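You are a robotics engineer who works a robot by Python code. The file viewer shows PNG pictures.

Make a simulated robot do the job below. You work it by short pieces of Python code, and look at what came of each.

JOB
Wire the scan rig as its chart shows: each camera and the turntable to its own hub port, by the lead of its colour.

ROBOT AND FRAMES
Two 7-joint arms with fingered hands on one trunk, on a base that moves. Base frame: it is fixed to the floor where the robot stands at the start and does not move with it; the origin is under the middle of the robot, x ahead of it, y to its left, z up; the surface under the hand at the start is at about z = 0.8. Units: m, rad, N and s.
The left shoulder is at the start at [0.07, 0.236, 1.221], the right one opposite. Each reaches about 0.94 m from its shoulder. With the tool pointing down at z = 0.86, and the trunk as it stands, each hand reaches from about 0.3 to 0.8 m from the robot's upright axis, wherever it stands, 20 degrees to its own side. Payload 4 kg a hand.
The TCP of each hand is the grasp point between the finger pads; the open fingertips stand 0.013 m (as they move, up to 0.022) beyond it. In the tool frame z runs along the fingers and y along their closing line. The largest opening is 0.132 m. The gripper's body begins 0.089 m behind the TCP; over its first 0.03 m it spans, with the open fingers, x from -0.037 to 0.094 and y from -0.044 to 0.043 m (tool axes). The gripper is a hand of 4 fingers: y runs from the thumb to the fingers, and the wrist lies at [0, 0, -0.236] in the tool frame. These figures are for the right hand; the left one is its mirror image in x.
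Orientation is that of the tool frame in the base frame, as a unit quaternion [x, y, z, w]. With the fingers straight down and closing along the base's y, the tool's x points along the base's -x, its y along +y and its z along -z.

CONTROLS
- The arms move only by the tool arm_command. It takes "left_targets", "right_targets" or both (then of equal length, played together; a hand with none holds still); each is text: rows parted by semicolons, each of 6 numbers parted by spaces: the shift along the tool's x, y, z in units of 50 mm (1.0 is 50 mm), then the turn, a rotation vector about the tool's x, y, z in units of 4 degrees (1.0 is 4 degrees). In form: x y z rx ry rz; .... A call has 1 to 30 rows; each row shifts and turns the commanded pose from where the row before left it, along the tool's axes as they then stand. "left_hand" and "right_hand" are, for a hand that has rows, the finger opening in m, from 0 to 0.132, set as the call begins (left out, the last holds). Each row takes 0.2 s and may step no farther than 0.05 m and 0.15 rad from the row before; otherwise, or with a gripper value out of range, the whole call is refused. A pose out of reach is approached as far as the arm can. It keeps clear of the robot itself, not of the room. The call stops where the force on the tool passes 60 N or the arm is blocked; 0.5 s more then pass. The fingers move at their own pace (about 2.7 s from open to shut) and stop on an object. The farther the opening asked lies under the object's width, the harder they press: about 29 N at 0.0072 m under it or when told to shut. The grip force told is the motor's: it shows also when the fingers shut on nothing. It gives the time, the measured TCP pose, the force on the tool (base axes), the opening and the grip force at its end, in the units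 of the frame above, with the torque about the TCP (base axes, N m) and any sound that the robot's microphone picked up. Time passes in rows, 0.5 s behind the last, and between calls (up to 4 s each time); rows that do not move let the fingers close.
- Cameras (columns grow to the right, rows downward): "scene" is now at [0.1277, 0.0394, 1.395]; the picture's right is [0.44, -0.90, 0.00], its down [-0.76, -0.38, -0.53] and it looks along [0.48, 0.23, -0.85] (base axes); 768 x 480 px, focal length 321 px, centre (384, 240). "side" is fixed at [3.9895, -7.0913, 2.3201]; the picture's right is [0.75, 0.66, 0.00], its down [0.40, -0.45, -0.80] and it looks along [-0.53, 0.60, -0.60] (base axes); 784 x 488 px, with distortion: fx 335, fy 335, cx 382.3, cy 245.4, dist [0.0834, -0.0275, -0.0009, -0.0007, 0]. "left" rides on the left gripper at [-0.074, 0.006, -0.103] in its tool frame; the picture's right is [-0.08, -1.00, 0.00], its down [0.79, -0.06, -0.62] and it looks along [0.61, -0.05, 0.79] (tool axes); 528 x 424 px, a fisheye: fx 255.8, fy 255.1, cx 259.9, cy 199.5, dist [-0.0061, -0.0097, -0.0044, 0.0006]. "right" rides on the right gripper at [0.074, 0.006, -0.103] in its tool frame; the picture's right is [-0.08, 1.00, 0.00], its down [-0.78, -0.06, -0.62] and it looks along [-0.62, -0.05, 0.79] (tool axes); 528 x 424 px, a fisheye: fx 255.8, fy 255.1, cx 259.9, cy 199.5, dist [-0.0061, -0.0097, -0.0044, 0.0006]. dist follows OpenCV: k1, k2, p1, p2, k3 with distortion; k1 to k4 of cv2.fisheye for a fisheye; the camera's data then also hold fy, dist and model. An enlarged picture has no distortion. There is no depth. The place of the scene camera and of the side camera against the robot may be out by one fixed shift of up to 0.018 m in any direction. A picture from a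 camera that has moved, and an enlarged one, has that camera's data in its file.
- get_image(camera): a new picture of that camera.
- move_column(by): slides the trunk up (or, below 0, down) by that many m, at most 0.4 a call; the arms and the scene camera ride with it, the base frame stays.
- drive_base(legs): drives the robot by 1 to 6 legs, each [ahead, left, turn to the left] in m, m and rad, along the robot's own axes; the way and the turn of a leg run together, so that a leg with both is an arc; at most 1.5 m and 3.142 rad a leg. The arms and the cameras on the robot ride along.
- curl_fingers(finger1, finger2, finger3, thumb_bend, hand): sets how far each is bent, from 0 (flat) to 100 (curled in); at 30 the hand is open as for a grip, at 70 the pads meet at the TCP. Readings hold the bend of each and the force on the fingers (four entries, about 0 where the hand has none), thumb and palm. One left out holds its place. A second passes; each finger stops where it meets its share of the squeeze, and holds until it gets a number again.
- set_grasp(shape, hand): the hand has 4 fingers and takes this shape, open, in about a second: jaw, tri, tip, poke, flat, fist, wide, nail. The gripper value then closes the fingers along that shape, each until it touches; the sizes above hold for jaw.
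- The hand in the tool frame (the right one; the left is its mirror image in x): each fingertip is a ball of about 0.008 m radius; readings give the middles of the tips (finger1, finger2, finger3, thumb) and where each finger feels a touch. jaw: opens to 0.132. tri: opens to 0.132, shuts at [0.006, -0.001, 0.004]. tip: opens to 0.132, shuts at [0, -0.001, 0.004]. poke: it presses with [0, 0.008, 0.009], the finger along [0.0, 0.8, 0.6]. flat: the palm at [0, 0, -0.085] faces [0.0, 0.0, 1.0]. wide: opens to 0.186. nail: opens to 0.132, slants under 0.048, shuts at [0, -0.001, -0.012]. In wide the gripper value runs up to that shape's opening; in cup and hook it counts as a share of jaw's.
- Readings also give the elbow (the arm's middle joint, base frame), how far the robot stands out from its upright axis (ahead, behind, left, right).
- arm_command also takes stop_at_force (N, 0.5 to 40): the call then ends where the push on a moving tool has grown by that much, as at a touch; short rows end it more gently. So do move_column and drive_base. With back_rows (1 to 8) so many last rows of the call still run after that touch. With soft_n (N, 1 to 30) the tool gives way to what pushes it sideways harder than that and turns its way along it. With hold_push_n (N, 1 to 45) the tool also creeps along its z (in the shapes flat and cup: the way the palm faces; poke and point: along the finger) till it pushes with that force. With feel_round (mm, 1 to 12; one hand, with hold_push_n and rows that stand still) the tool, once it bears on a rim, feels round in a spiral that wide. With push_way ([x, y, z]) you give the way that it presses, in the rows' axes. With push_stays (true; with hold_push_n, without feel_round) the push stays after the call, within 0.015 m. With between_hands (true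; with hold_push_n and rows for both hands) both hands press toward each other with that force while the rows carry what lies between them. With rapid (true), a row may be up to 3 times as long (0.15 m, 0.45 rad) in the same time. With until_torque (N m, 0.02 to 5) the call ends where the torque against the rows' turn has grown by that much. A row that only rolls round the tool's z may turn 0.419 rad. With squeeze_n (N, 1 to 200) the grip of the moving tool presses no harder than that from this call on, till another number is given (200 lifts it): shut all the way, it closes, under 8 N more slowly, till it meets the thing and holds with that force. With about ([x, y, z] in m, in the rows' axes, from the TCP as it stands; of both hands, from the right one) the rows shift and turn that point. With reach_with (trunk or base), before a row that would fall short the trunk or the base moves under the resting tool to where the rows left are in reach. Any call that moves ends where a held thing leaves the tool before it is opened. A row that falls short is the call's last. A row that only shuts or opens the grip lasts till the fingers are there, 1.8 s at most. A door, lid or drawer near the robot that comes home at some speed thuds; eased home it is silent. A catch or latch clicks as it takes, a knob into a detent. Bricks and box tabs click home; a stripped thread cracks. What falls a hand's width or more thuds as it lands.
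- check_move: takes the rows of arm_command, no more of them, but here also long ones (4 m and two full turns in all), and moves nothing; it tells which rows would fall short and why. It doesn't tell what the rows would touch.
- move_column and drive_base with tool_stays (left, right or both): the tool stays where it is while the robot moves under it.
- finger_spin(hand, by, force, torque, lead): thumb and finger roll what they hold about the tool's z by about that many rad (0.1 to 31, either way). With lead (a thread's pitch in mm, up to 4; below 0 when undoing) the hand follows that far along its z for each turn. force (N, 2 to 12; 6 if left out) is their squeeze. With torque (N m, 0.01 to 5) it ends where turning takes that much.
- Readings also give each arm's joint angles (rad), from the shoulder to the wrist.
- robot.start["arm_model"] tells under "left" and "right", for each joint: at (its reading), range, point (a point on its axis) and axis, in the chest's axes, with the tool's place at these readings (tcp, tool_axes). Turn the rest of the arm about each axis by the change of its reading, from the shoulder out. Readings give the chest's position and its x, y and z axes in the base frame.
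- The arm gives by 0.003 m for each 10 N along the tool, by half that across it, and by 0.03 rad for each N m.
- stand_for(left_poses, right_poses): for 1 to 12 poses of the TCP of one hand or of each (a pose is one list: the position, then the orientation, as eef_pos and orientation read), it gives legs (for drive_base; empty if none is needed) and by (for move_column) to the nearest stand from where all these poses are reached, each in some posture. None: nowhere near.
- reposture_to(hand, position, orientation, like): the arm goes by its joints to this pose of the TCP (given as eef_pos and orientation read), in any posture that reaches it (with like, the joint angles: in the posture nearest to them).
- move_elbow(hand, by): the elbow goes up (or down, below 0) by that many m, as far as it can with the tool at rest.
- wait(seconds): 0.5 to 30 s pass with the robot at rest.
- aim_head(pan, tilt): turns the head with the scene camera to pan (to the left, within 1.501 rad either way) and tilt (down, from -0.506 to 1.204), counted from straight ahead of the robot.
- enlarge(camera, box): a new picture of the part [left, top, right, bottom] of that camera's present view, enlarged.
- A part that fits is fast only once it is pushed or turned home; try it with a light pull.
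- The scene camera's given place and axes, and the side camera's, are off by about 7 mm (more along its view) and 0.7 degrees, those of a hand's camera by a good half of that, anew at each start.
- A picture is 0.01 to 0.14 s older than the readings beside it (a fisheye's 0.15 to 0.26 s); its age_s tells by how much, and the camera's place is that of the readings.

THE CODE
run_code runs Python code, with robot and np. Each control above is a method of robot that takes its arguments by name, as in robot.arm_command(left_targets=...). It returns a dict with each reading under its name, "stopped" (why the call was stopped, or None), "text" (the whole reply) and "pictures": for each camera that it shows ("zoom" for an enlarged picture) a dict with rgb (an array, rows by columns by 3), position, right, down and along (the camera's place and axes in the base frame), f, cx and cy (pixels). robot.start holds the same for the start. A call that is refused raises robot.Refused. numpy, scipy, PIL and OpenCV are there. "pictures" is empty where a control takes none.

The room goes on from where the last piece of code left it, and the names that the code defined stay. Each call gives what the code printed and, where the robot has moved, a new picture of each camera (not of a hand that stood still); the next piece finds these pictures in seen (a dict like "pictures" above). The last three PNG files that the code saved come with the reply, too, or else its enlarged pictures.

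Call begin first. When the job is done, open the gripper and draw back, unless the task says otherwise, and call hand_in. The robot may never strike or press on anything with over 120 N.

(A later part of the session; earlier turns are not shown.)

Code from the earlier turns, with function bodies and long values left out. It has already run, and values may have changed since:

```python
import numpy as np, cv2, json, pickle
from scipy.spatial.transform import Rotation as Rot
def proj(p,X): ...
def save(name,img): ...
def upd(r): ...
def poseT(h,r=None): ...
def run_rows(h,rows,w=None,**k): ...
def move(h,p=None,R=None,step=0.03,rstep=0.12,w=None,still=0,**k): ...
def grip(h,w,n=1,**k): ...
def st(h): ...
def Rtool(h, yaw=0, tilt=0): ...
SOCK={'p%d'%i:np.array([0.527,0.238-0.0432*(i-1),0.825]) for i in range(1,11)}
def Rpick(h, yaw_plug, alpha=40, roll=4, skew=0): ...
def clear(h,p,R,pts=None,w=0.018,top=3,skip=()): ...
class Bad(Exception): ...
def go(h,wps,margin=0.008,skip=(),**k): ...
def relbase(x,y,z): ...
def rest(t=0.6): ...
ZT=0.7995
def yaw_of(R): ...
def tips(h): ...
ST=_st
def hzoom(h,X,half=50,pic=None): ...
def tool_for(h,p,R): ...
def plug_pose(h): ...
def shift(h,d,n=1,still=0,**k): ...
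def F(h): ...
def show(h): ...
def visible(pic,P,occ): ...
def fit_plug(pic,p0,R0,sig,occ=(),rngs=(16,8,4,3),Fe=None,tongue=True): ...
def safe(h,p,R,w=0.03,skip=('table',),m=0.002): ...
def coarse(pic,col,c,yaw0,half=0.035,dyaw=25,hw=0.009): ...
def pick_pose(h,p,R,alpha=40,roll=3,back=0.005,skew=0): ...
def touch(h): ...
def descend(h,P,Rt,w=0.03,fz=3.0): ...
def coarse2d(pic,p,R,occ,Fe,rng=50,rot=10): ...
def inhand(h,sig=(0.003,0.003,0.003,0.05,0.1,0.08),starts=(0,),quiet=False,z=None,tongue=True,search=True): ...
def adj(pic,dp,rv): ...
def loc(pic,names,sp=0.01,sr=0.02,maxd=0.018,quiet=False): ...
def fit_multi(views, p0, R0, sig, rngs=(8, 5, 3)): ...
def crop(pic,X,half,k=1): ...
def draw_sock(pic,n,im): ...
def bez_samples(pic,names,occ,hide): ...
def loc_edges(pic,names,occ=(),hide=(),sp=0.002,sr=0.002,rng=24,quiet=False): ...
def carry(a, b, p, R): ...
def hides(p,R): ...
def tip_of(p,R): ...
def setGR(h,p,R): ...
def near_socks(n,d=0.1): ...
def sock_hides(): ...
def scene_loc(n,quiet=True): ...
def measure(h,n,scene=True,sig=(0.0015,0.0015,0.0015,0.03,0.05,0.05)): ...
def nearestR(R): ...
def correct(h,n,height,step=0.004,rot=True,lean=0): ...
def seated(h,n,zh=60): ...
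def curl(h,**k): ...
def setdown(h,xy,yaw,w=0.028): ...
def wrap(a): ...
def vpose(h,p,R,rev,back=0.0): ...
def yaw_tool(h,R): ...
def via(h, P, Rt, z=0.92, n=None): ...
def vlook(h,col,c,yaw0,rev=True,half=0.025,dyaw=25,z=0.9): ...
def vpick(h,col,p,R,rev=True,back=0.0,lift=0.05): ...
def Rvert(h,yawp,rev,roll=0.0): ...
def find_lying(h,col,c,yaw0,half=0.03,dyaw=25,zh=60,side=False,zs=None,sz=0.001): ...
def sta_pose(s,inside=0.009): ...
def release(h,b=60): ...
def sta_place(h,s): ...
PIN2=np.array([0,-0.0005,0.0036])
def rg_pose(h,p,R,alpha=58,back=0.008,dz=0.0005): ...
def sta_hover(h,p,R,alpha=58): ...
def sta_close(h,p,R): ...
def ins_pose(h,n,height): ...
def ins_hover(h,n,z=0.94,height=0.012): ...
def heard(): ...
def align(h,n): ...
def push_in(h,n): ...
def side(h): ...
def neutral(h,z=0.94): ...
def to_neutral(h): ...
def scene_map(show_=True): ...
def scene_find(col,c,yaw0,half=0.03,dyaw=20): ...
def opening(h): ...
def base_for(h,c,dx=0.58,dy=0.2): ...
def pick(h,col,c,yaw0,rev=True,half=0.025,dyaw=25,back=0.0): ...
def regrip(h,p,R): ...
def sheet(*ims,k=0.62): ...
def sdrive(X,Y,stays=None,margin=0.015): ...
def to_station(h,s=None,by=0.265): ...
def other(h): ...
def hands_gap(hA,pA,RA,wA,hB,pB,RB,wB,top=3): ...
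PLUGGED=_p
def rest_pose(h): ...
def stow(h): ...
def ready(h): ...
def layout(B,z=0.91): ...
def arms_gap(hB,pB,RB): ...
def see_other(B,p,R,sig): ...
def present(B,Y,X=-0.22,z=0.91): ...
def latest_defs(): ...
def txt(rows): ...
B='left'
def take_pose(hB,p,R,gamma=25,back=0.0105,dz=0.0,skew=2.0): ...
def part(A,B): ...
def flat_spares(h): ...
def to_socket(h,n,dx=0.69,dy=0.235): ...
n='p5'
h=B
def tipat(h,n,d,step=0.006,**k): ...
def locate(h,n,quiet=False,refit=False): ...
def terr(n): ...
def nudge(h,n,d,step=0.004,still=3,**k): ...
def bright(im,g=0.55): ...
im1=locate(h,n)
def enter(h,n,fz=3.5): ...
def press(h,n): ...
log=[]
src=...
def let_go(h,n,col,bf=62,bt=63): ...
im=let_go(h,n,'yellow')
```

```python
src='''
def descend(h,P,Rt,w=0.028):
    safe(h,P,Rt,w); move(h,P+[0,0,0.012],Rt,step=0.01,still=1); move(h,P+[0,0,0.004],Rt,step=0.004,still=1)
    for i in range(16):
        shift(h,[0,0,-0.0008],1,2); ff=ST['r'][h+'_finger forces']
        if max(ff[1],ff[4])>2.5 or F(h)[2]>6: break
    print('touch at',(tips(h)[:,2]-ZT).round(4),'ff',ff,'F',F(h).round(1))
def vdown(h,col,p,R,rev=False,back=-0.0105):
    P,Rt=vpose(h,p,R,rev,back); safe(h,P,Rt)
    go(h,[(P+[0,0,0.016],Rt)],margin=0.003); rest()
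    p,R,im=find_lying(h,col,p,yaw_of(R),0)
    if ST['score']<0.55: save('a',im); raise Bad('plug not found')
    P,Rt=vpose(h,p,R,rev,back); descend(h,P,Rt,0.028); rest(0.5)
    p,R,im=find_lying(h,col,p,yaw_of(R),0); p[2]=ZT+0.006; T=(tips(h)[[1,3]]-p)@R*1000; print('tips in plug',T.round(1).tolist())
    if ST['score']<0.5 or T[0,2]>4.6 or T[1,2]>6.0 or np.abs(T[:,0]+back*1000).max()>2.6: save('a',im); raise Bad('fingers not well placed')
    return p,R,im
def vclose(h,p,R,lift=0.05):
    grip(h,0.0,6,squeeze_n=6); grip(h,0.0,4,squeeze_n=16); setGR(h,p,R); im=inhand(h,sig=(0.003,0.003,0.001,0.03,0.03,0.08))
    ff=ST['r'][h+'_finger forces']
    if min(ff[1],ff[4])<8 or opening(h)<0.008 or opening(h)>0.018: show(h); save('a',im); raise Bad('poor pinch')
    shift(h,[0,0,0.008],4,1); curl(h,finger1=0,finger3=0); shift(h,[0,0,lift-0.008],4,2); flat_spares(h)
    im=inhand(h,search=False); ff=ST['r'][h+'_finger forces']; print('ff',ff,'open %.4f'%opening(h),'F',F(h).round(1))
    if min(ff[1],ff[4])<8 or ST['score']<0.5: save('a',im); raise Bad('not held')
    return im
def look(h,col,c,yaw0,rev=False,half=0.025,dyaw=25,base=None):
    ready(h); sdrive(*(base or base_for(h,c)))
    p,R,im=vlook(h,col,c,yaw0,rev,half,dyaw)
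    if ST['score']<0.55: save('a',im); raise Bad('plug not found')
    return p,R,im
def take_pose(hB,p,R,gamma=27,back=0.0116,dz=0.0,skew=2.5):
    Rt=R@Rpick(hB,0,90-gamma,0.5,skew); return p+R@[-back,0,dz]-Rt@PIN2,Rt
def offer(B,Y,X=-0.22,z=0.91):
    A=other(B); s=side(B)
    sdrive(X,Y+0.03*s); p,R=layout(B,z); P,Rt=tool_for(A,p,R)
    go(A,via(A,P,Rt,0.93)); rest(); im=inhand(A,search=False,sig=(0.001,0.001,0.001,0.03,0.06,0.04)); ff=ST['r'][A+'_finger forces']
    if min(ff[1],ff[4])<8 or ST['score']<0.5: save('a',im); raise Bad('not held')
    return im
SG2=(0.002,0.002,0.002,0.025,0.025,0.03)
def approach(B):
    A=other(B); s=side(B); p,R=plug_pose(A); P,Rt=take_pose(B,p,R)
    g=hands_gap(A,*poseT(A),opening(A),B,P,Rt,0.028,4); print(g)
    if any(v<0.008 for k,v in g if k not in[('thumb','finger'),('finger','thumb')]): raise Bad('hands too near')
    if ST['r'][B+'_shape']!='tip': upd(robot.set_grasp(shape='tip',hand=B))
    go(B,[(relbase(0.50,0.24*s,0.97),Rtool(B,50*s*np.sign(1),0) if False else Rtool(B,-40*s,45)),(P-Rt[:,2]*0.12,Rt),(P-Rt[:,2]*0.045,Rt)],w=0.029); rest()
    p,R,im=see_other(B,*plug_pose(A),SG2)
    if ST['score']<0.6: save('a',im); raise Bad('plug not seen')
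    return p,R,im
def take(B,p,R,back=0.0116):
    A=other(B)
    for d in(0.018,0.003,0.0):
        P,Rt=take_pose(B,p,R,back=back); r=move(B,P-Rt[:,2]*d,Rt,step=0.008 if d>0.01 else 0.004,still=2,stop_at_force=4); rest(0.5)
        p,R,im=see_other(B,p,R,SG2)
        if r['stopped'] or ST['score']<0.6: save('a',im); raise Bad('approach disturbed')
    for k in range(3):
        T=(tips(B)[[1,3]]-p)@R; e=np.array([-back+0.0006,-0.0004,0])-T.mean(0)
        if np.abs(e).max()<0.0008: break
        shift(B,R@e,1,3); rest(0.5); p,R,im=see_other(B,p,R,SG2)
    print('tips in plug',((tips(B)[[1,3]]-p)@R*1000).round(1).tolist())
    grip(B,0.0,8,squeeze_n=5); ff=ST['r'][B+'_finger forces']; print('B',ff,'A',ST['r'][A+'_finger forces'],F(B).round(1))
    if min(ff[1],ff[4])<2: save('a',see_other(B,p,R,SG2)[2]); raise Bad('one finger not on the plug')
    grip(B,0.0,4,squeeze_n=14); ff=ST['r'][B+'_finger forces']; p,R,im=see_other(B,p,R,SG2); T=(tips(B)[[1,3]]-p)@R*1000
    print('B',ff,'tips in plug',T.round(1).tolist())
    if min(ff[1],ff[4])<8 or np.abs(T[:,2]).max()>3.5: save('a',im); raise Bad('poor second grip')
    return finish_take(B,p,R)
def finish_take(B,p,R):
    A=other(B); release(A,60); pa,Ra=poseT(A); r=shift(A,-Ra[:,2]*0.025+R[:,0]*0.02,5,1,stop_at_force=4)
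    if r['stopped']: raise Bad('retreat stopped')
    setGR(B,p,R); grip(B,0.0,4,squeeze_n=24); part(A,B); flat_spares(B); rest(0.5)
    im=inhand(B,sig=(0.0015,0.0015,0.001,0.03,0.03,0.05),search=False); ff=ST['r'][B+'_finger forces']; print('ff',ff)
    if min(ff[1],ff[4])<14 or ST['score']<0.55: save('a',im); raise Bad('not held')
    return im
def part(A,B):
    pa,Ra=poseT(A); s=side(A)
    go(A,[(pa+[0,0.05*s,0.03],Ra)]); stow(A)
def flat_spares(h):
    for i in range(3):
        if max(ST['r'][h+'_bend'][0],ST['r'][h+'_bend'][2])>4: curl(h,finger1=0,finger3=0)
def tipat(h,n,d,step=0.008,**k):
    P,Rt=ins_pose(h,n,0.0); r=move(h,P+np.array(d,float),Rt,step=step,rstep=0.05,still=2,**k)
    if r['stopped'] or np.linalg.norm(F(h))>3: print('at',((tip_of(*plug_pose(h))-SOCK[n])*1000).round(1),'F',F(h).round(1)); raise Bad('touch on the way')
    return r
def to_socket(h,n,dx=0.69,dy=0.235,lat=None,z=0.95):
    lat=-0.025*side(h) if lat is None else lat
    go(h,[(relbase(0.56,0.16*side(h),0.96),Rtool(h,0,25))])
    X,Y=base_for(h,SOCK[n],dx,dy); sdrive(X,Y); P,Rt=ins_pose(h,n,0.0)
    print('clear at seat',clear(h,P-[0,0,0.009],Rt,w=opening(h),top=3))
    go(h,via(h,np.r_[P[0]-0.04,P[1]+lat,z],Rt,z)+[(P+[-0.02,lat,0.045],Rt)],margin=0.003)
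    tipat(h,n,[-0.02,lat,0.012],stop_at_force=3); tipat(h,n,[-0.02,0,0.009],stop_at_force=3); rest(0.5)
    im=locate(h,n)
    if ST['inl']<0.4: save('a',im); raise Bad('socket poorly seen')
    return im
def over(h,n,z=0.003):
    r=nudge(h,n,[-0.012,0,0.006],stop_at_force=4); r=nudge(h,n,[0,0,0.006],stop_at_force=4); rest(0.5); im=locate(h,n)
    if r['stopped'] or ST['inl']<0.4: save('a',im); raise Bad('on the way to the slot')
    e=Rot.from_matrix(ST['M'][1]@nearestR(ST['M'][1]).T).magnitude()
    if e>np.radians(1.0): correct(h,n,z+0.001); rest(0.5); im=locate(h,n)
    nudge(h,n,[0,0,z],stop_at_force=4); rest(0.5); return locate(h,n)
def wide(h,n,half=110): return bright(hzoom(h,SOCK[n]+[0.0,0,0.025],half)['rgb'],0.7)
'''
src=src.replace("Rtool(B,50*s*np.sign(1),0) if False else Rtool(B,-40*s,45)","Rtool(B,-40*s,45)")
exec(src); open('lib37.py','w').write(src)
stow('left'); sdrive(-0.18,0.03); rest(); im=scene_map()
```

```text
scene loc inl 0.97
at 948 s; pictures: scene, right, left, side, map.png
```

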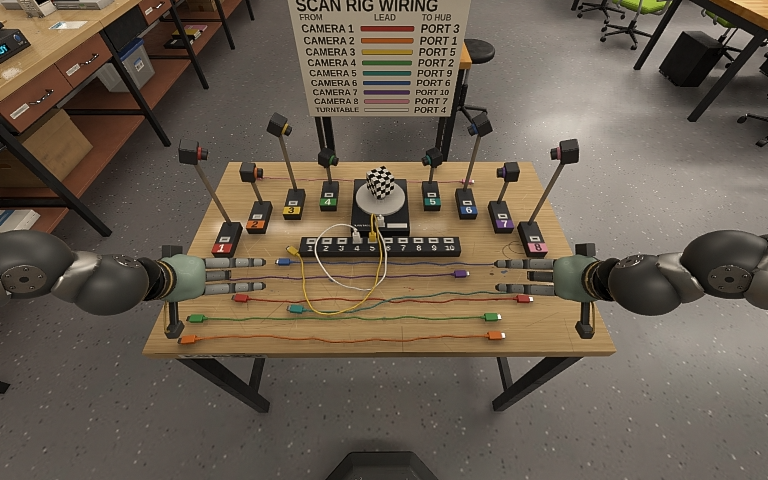

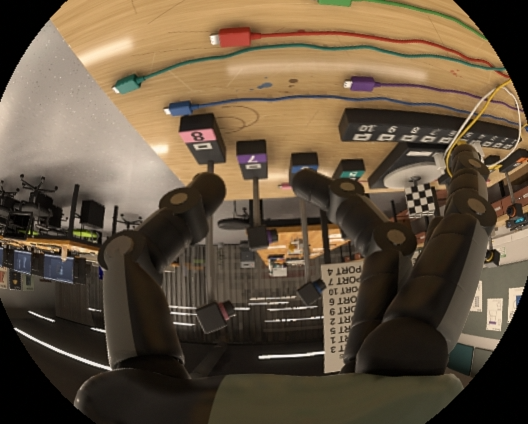

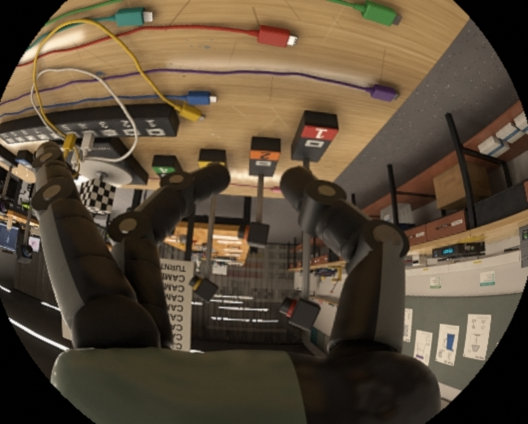

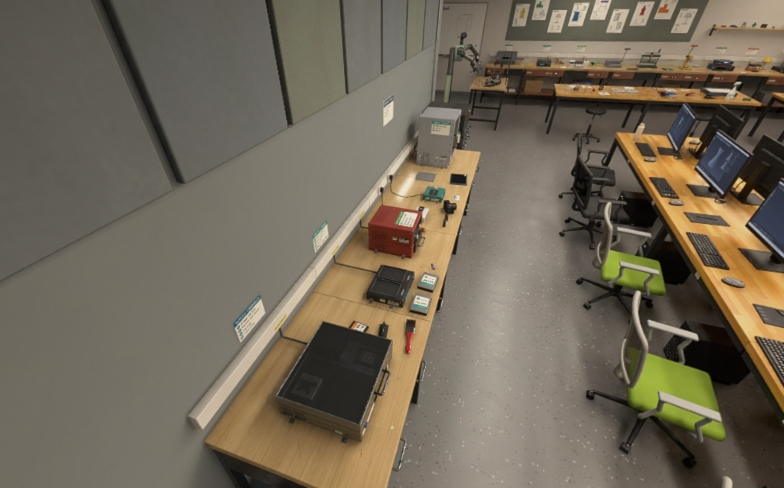

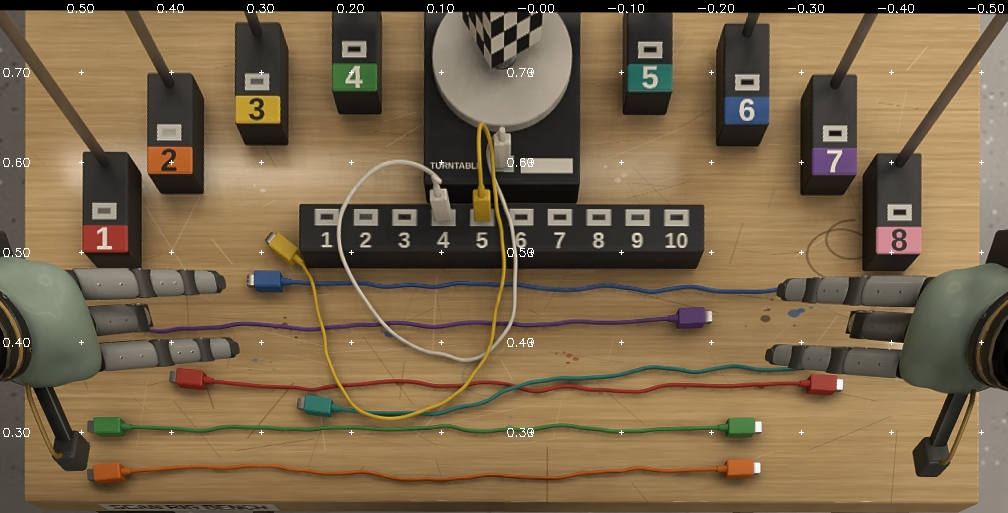

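```python
h='right'
ready(h); sdrive(*base_for(h,(0.458,-0.41)))
curl(h,finger1=0,finger2=69,finger3=0,thumb_bend=69); show(h)
go(h,via(h,np.array([0.45,-0.41,0.87]),Rtool(h,0,0),0.93)); rest()
p,R,im=find_lying(h,'blue',(0.458,-0.41),-90,0.025,20); save('a',im)
print(clear(h,np.r_[p[:2],ZT+0.012+0.013],Rtool(h,0,0),w=0.002))
```

```text
right fingers w 0.1028 bend [1.0, 67.0, 0.0, 68.0] ff [0.0, 0.0, 0.0, 0.0, 0.0, 0.0] tips [[0.0227, 0.1025, -0.0127], [0.0006, 0.0117, 0.0061], [-0.0229, 0.1039, -0.014], [0.0005, -0.0128, 0.0047]]
blue p [ 0.4596 -0.4129  0.8033] yaw -91.1 inl 0.99 score 0.92
[(0.011, 'table', 'thumb'), (0.0182, 'stand8', 'thumb'), (0.0425, 'head8', 'wrist')]
at 956 s; pictures: scene, right, left, side, a.png
```

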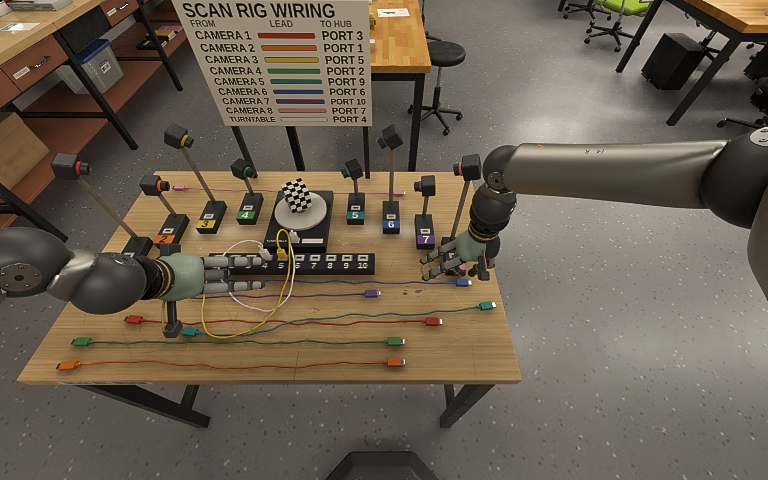

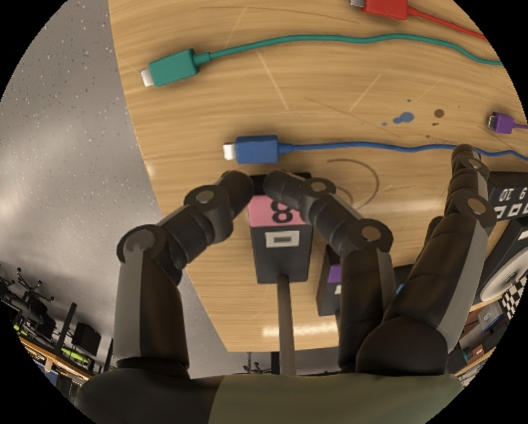

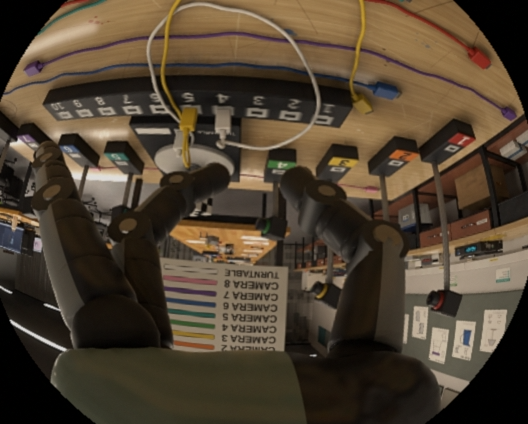

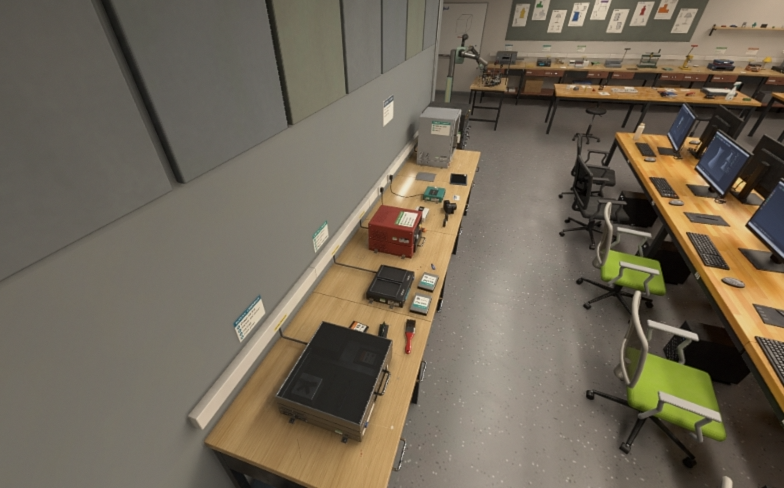

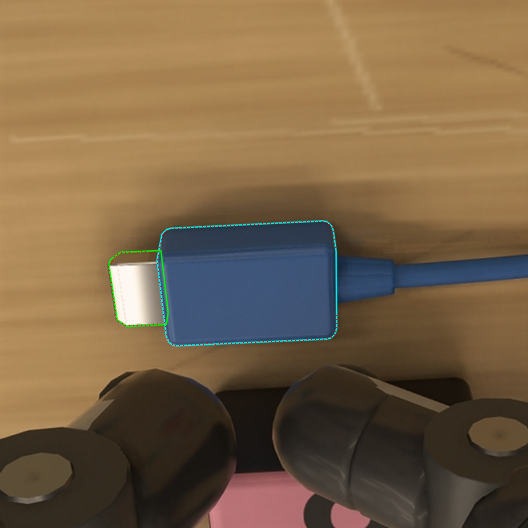

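```python
src='''
def slide(h,p,Rt,d,off=(0,0,0),fz=2.0,dyaw=0):
    T=np.array(ST['r'][h+'_fingertips'])[[1,3]].mean(0); P=np.r_[p[:2],ZT+0.012+0.0095]+np.array(off)-Rt@T
    safe(h,P,Rt,opening(h)); go(h,[(P+[0,0,0.02],Rt)],margin=0.003); move(h,P+[0,0,0.005],Rt,step=0.005,still=2)
    for i in range(12):
        shift(h,[0,0,-0.0007],1,2)
        if F(h)[2]>fz: break
    print('pressed',(tips(h)[[1,3],2]-ZT).round(4),F(h).round(1),ST['r'][h+'_finger forces'])
    d=np.r_[d,0.0]; n=int(np.ceil(np.linalg.norm(d)/0.015))
    for k in range(n):
        Rn=poseT(h)[1]; dz=np.clip((F(h)[2]-fz-0.3)*0.00025,-0.0005,0.0005)
        run_rows(h,[np.r_[Rn.T@(d/n+[0,0,dz])/4/0.05,Rn.T@np.array([0,0,dyaw/n/4/4.0])]]*4+[np.zeros(6)]*2); print(F(h).round(1),end=' ')
        if np.linalg.norm(F(h))>7: break
    shift(h,[0,0,0.04],4,2); rest(0.5); print()
'''
exec(src); open('lib38.py','w').write(src)
curl(h,finger2=72,thumb_bend=71); show(h)
slide(h,p,Rtool(h,0,0),[-0.04,0.004],off=(0.003,0,0))
p,R,im=find_lying(h,'blue',(0.425,-0.41),-90,0.04,30); save('a',im)
```

```text
right fingers w 0.0999 bend [1.0, 71.0, 0.0, 70.0] ff [0.0, 0.0, 0.1, 0.1, 0.0, 0.0] tips [[0.0227, 0.1025, -0.0127], [-0.0002, 0.0057, 0.0041], [-0.0229, 0.1039, -0.014], [0.0007, -0.0088, 0.0029]]
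pressed [0.0224 0.0234] [-0.7 -1.2  4.7] [0.0, 0.0, 0.0, 0.0, 7.3, 0.1]
[ 1.3 -0.5  3.9] [ 0.1 -0.2 -0.1] [-0.6  0.1  0.2] 
blue p [ 0.4421 -0.409   0.8055] yaw -91.8 inl 0.77 score 0.25
at 972 s; pictures: scene, right, side, a.png
```

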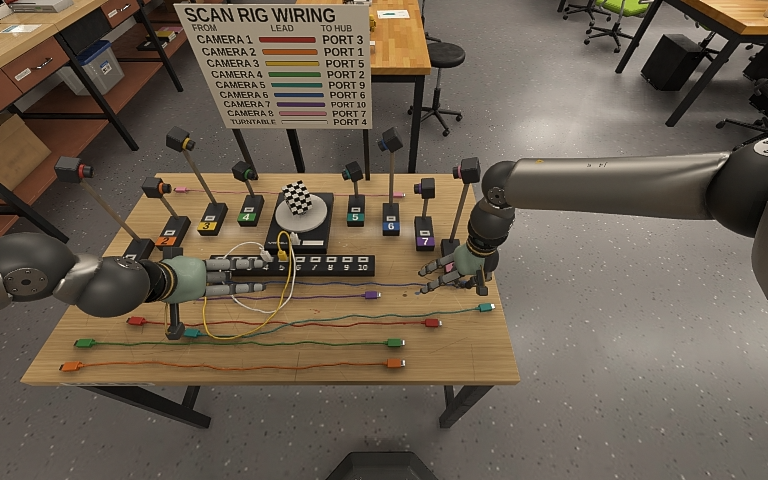

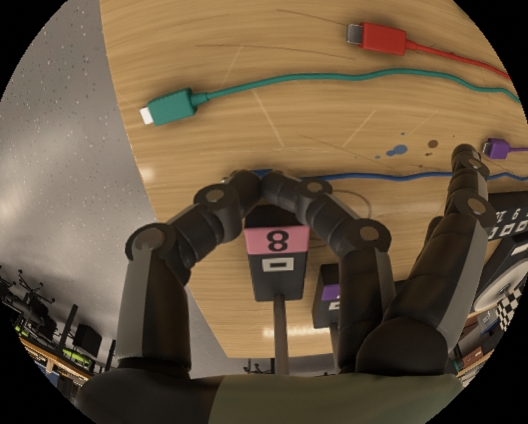

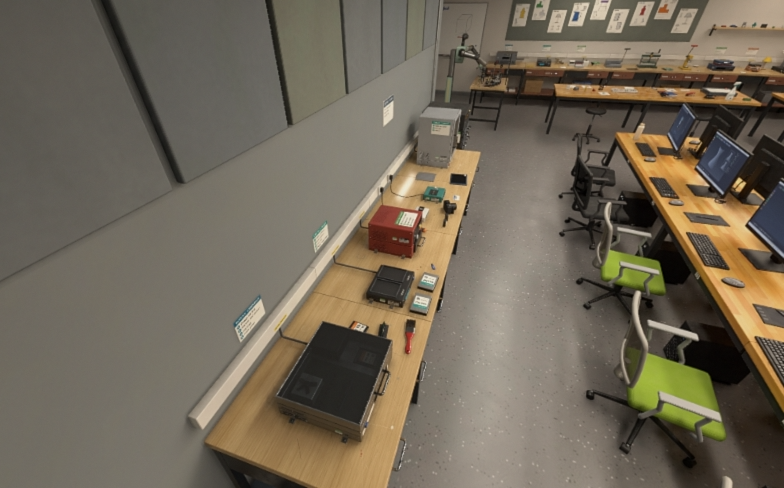

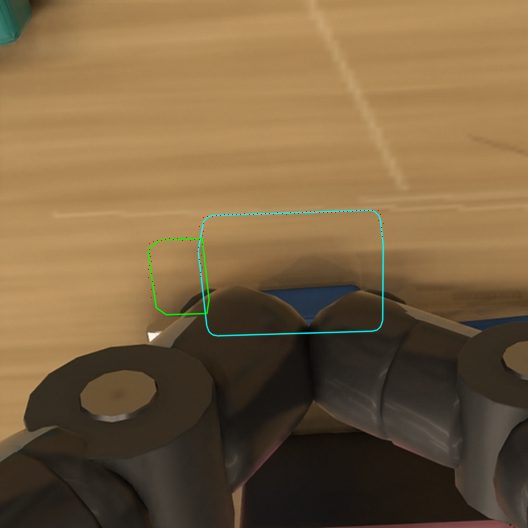

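```python
Rt=Rtool(h,0,10)
go(h,[(np.array([0.474,-0.42,0.865]),Rt)]); rest()
p,R,im=find_lying(h,'blue',(0.4596,-0.413),-91,0.01,10)
z=hzoom(h,[0.475,-0.41,0.80],70); im2=z['rgb'].copy()
s=SOCK['c8']
for zz,c in[(ZT,(255,0,0)),(0.8295,(0,255,0))]:
    Q=np.array([[s[0]-0.04,s[1]-0.023,zz],[s[0]-0.04,s[1]+0.023,zz]]); u=proj(z,Q); cv2.line(im2,tuple(np.int32(u[0])),tuple(np.int32(u[1])),c,1)
sheet(im,bright(im2,0.7),k=1)
```

```text
blue p [ 0.4585 -0.411   0.8043] yaw -89.7 inl 0.99 score 0.93
at 973 s; pictures: scene, right, side, a.png
```

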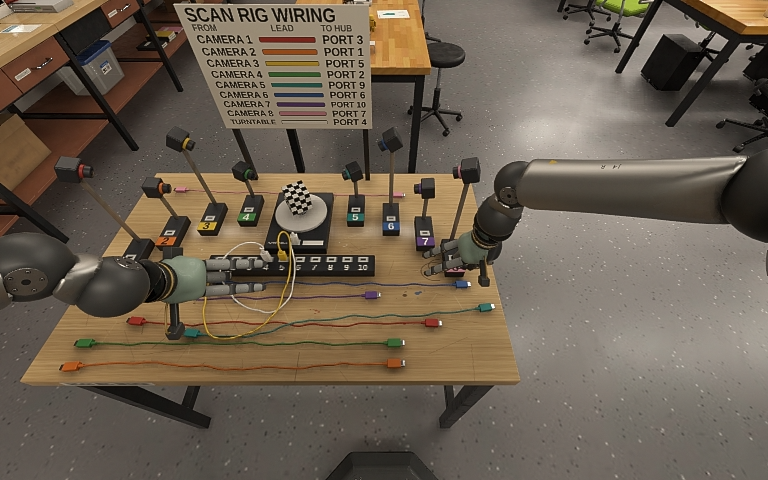

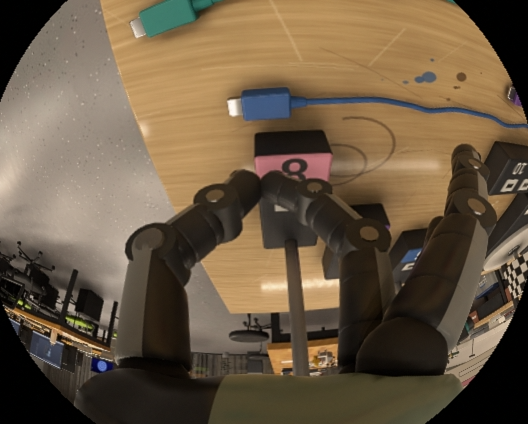

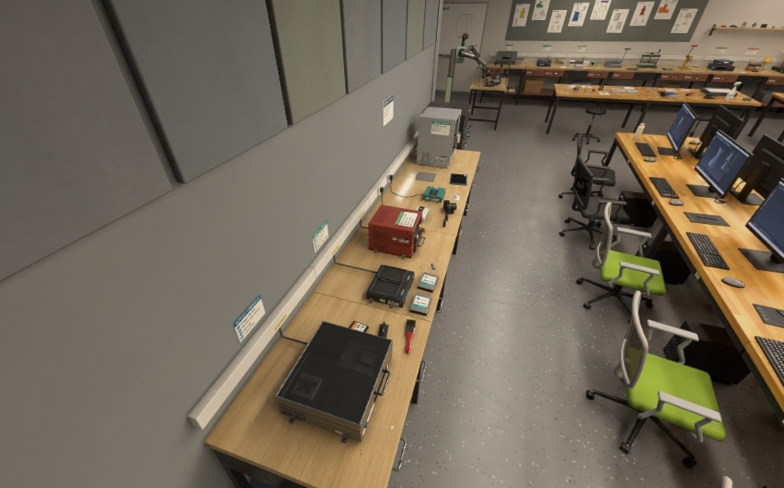

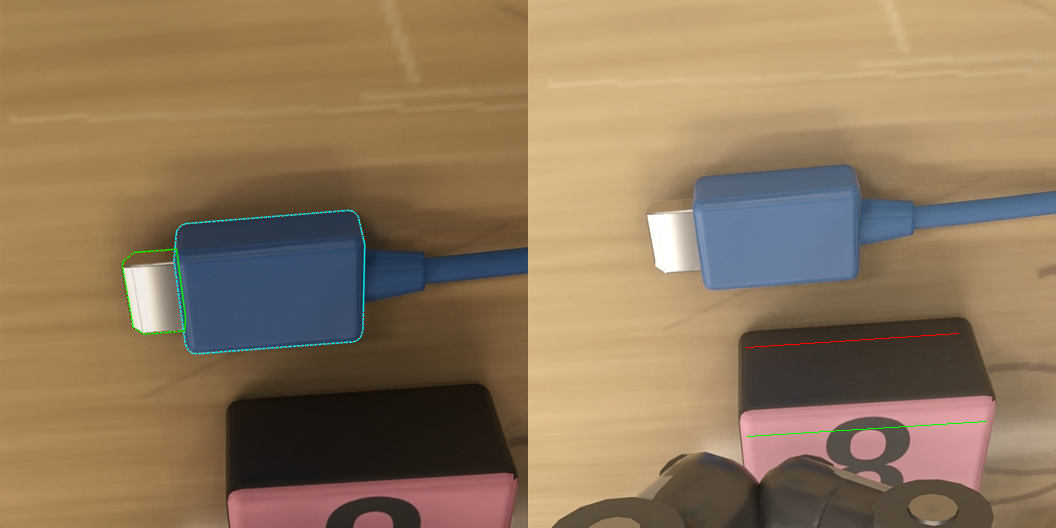

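```python
src=open('all_latest.txt').read()
i=src.index('def obstacles():'); j=src.index('def chain(')
o=src[i:j].replace("([s[0]-0.04,s[1]-0.023,0.8],[s[0]+0.07,s[1]+0.023,0.830])","([s[0]-0.0455,s[1]-0.025,0.8],[s[0]+0.07,s[1]+0.025,0.830])")
exec(o); open('lib39.py','w').write(o)
upd(robot.set_grasp(shape='tip',hand=h)); grip(h,0.060,8); show(h)
Rt=Rtool(h,0,0); T=np.array(ST['r'][h+'_fingertips'])
P=np.array([0.478,-0.4345,ZT+0.0125])-Rt@T[3]; print(P,T@Rt.T+P, clear(h,P,Rt,w=opening(h),top=4))
go(h,[(P+[0,0,0.035],Rt)],margin=0.002); rest(); save('a',hzoom(h,[0.475,-0.41,0.82],110)['rgb'])
```

```text
right tip w 0.0603 bend [1.0, 52.0, 1.0, 52.0] ff [0.0, 0.0, 0.1, 0.1, 0.0, 0.0] tips [[0.0227, 0.1025, -0.0127], [-0.0001, 0.0384, 0.0047], [-0.0219, 0.1024, -0.0128], [-0.0003, -0.0397, 0.0026]]
[ 0.4777 -0.3948  0.8146] [[ 0.455  -0.2923  0.8273]
 [ 0.4778 -0.3564  0.8099]
 [ 0.4996 -0.2924  0.8274]
 [ 0.478  -0.4345  0.812 ]] [(0.0011, 'table', 'thumb'), (0.004, 'stand8', 'thumb'), (0.0246, 'head8', 'wrist'), (0.0484, 'pole8', 'wrist')]
at 978 s; pictures: scene, right, side, a.png
```

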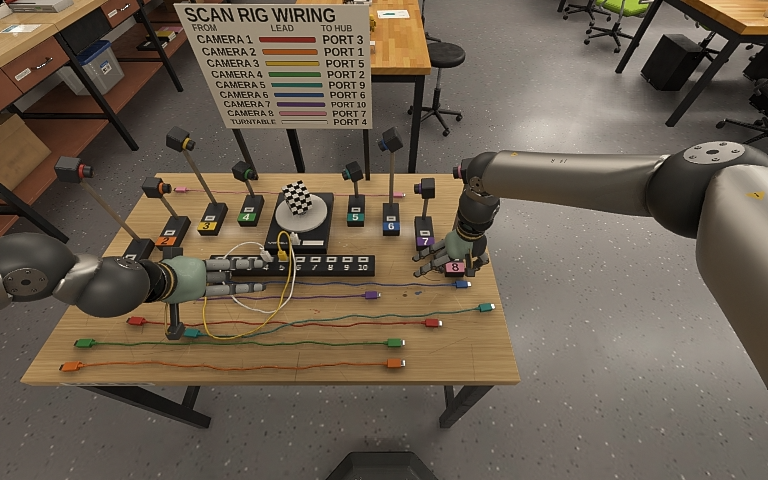

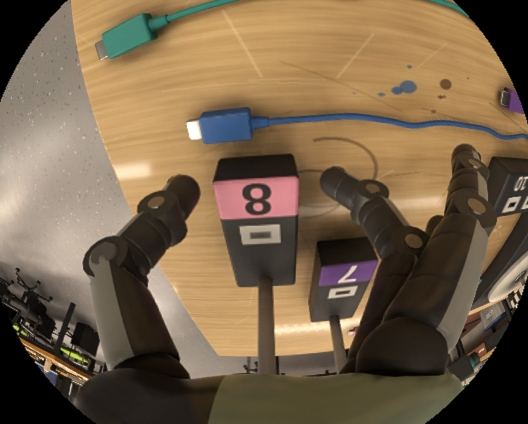

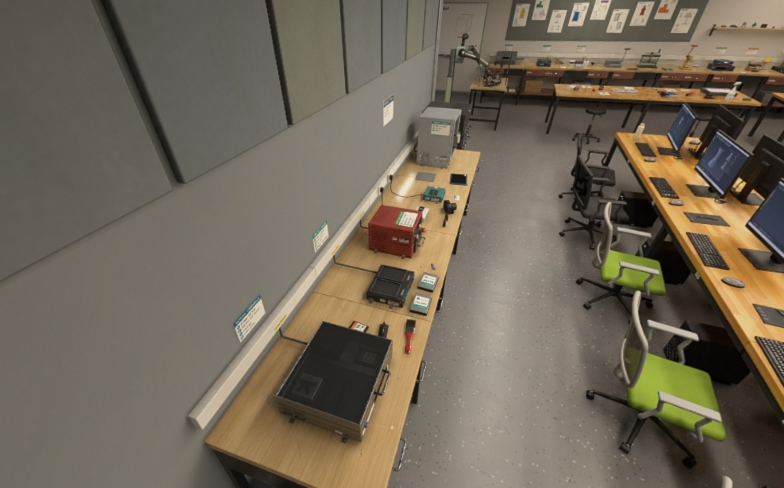

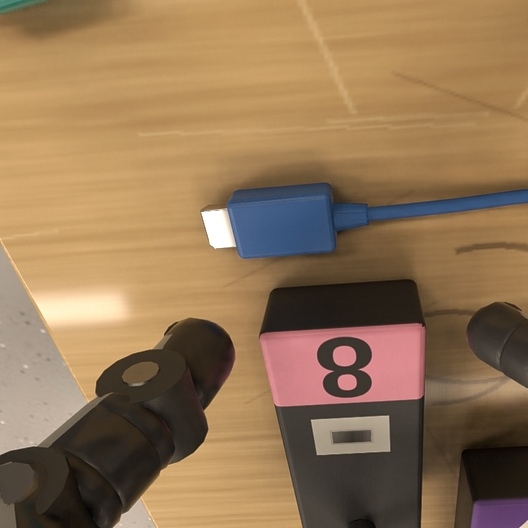

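```python
r=move(h,P,Rt,step=0.004,still=2,stop_at_force=2.5); print(r['stopped'],F(h).round(1),(tips(h)-[0,0,ZT]).round(4)[[1,3]])
if not r['stopped']:
    for d in[(-0.009,0.001),(-0.015,0.008),(-0.018,0.008)]:
        r=shift(h,[d[0],d[1],0],5,2,stop_at_force=3); print(r['stopped'],F(h).round(1))
        if r['stopped']: break
    save('b',hzoom(h,[0.44,-0.40,0.805],110)['rgb'])
    shift(h,[0.004,0,0.045],5,2); rest(0.5)
    p,R,im=find_lying(h,'blue',(0.43,-0.405),-115,0.035,45); save('a',im)
```

```text
None [ 0.2 -0.2 -0.4] [[ 0.4786 -0.3568  0.0117]
 [ 0.4794 -0.4348  0.0138]]
None [ 0.1 -0.1 -0.3]
None [-0.1  0.2  0.2]
None [-0.1 -0.1 -0.2]
blue p [ 0.4217 -0.4069  0.8041] yaw -98.7 inl 0.97 score 0.93
at 988 s; pictures: scene, right, side, b.png, a.png
```

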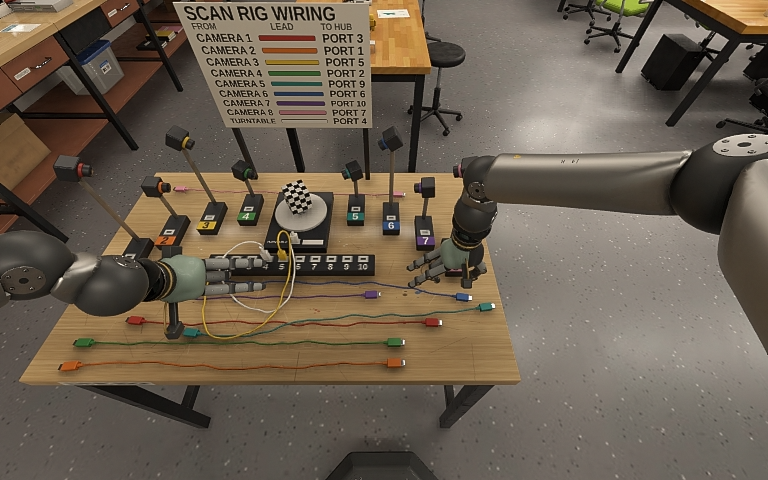

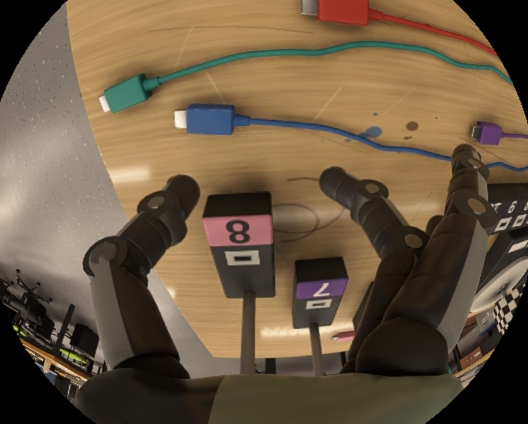

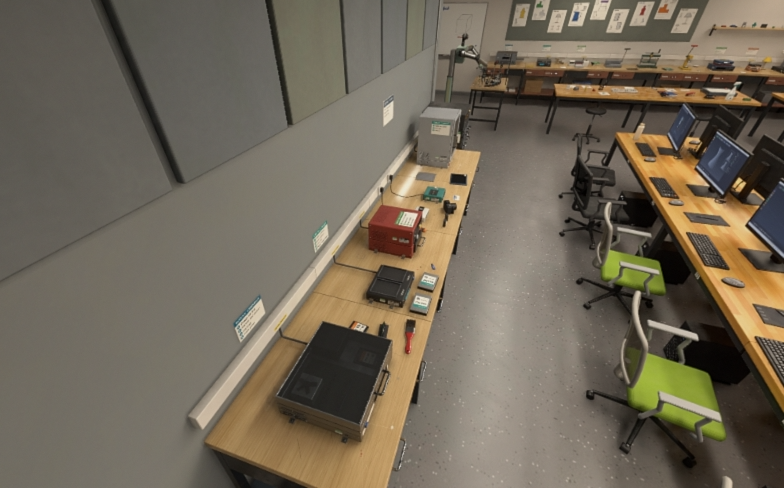

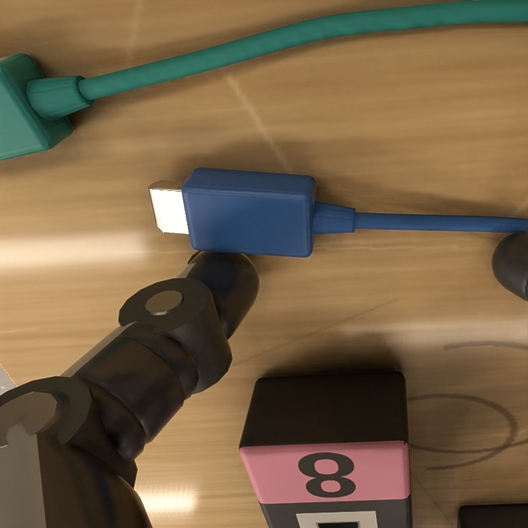

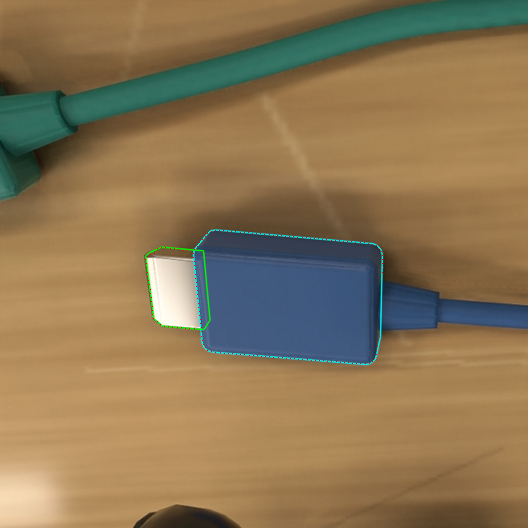

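```python
A='right';B='left';col='blue'
p,R,im=vlook(A,col,p,yaw_of(R),False,0.01,10)
p,R,im1=vdown(A,col,p,R); im2=vclose(A,p,R); st(A); sheet(im1,im2,k=0.8)
```

```text
blue p [ 0.4189 -0.4077  0.8029] yaw -98.8 inl 0.91 score 0.87
blue p [ 0.4187 -0.407   0.8042] yaw -98.6 inl 0.88 score 0.84
touch at [0.0257 0.0111 0.0269 0.0129] ff [0.0, 3.0, 0.1, 0.1, 0.0, 0.0] F [-0.8 -0.2  3.2]
blue p [ 0.4182 -0.4073  0.8045] yaw -98.8 inl 0.80 score 0.76
tips in plug [[8.2, -21.1, 5.0], [8.7, 25.0, 6.8]]
Traceback (most recent call last):
  File "code122", line 3, in <module>
    p,R,im1=vdown(A,col,p,R); im2=vclose(A,p,R); st(A); sheet(im1,im2,k=0.8)
            ~~~~~^^^^^^^^^^^
Bad: fingers not well placed
at 1000 s; pictures: scene, right, side, a.png
```

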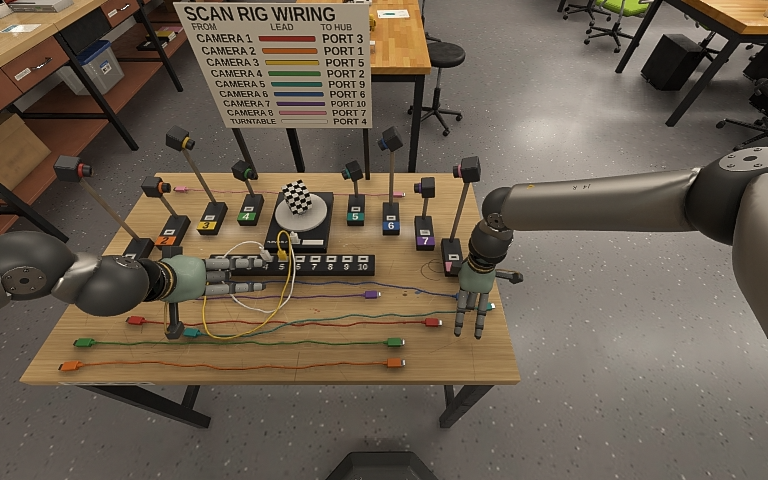

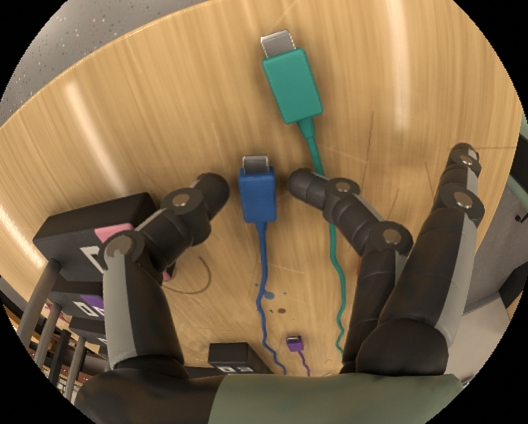

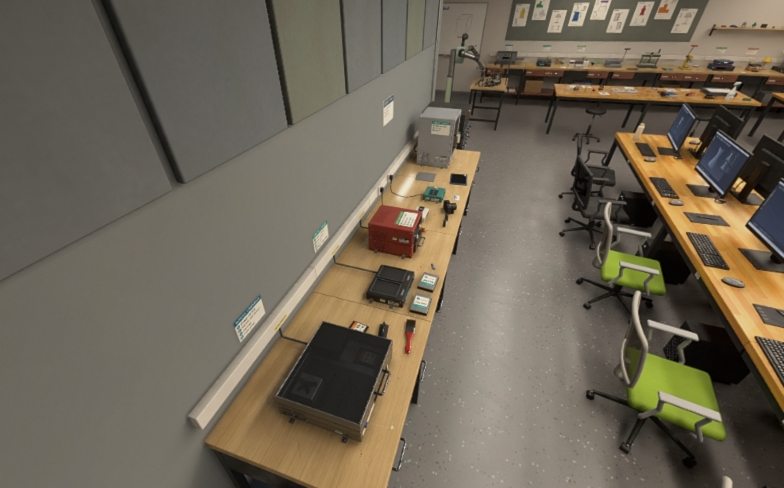

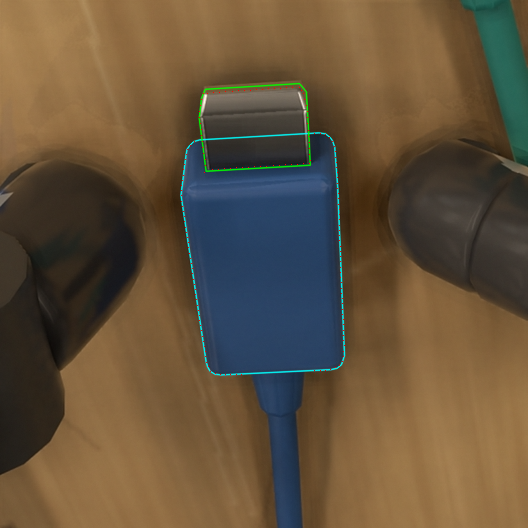

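```python
src='''
def settle(h,col,p,R,back=-0.0105):
    for k in range(3):
        rest(0.5); p,R,im=find_lying(h,col,p,yaw_of(R),0); T=(tips(h)[[1,3]]-p)@R
        if ST['score']<0.5: save('a',im); raise Bad('plug not found')
        e=np.array([-back,0,0])-T.mean(0)*[1,1,0]+R.T@poseT(h)[1][:,1]*(-0.0008)*[1,1,0]
        if np.abs(e).max()<0.0007: break
        shift(h,R@e*[1,1,0],1,2)
    for i in range(16):
        shift(h,[0,0,-0.0008],1,2); ff=ST['r'][h+'_finger forces']
        if F(h)[2]>5.5: break
    rest(0.5); p,R,im=find_lying(h,col,p,yaw_of(R),0); T=(tips(h)[[1,3]]-p)@R*1000
    print('down: heights',((tips(h)[[1,3],2]-ZT)*1000).round(1),'ff',ff,'F',F(h).round(1),'tips in plug',T.round(1).tolist())
    if ST['score']<0.5 or tips(h)[1,2]-ZT>0.0115 or np.abs(T[:,0]+back*1000).max()>2.0: save('a',im); raise Bad('fingers not well placed')
    return p,R,im
def vdown(h,col,p,R,rev=False,back=-0.0105):
    P,Rt=vpose(h,p,R,rev,back); safe(h,P,Rt)
    go(h,[(P+[0,0,0.016],Rt)],margin=0.003); rest()
    p,R,im=find_lying(h,col,p,yaw_of(R),0)
    if ST['score']<0.55: save('a',im); raise Bad('plug not found')
    P,Rt=vpose(h,p,R,rev,back); safe(h,P,Rt,0.028)
    r=move(h,P+[0,0,0.014],Rt,step=0.01,still=1); r=shift(h,[0,0,-0.0095],3,2,stop_at_force=4)
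    return settle(h,col,p,R,back)
'''
exec(src); open('lib40.py','w').write(src)
shift(A,[0,0,0.003],1,2)
p,R,im1=settle(A,col,p,R); im2=vclose(A,p,R); st(A); sheet(im1,im2,k=0.8)
```

```text
blue p [ 0.4184 -0.4081  0.8051] yaw -98.8 inl 0.88 score 0.84
blue p [ 0.4173 -0.4068  0.8038] yaw -98.7 inl 0.94 score 0.87
blue p [ 0.4199 -0.4073  0.8039] yaw -98.3 inl 0.95 score 0.84
down: heights [ 9.3 11.3] ff [0.0, 3.6, 0.1, 0.0, 6.1, 0.1] F [-0.4 -0.  10. ] tips in plug [[10.3, -24.6, 4.9], [10.2, 22.6, 7.0]]
inhand: pinch in plug [10.1 -0.5  4.5] gamma 90.1 change [ 0.2  1.2 -0.5] [ 1.6 -0.1 -0. ] inl 0.95 score 0.84
inhand: pinch in plug [11.2 -0.3  6.2] gamma 89.8 change [-1.1 -0.2 -1.7] [ 0.5  0.2 -0. ] inl 0.83 score 0.77
ff [0.0, 14.3, 0.0, 0.0, 14.3, 0.1] open 0.0135 F [ 0.1 -0.1  0.2]
right p [ 0.4157 -0.4189  0.8598] z [ 0.0052  0.0029 -1.    ] y [-0.9887  0.1497 -0.0047] w 0.1094 gf 14.4 F [ 0.1 -0.1  0.2] q [1.536, 0.552, -2.138, 1.534, -0.979, -0.014, -0.429] elb [ 0.25 -0.6   1.33]
at 1016 s; pictures: scene, right, side, a.png
```

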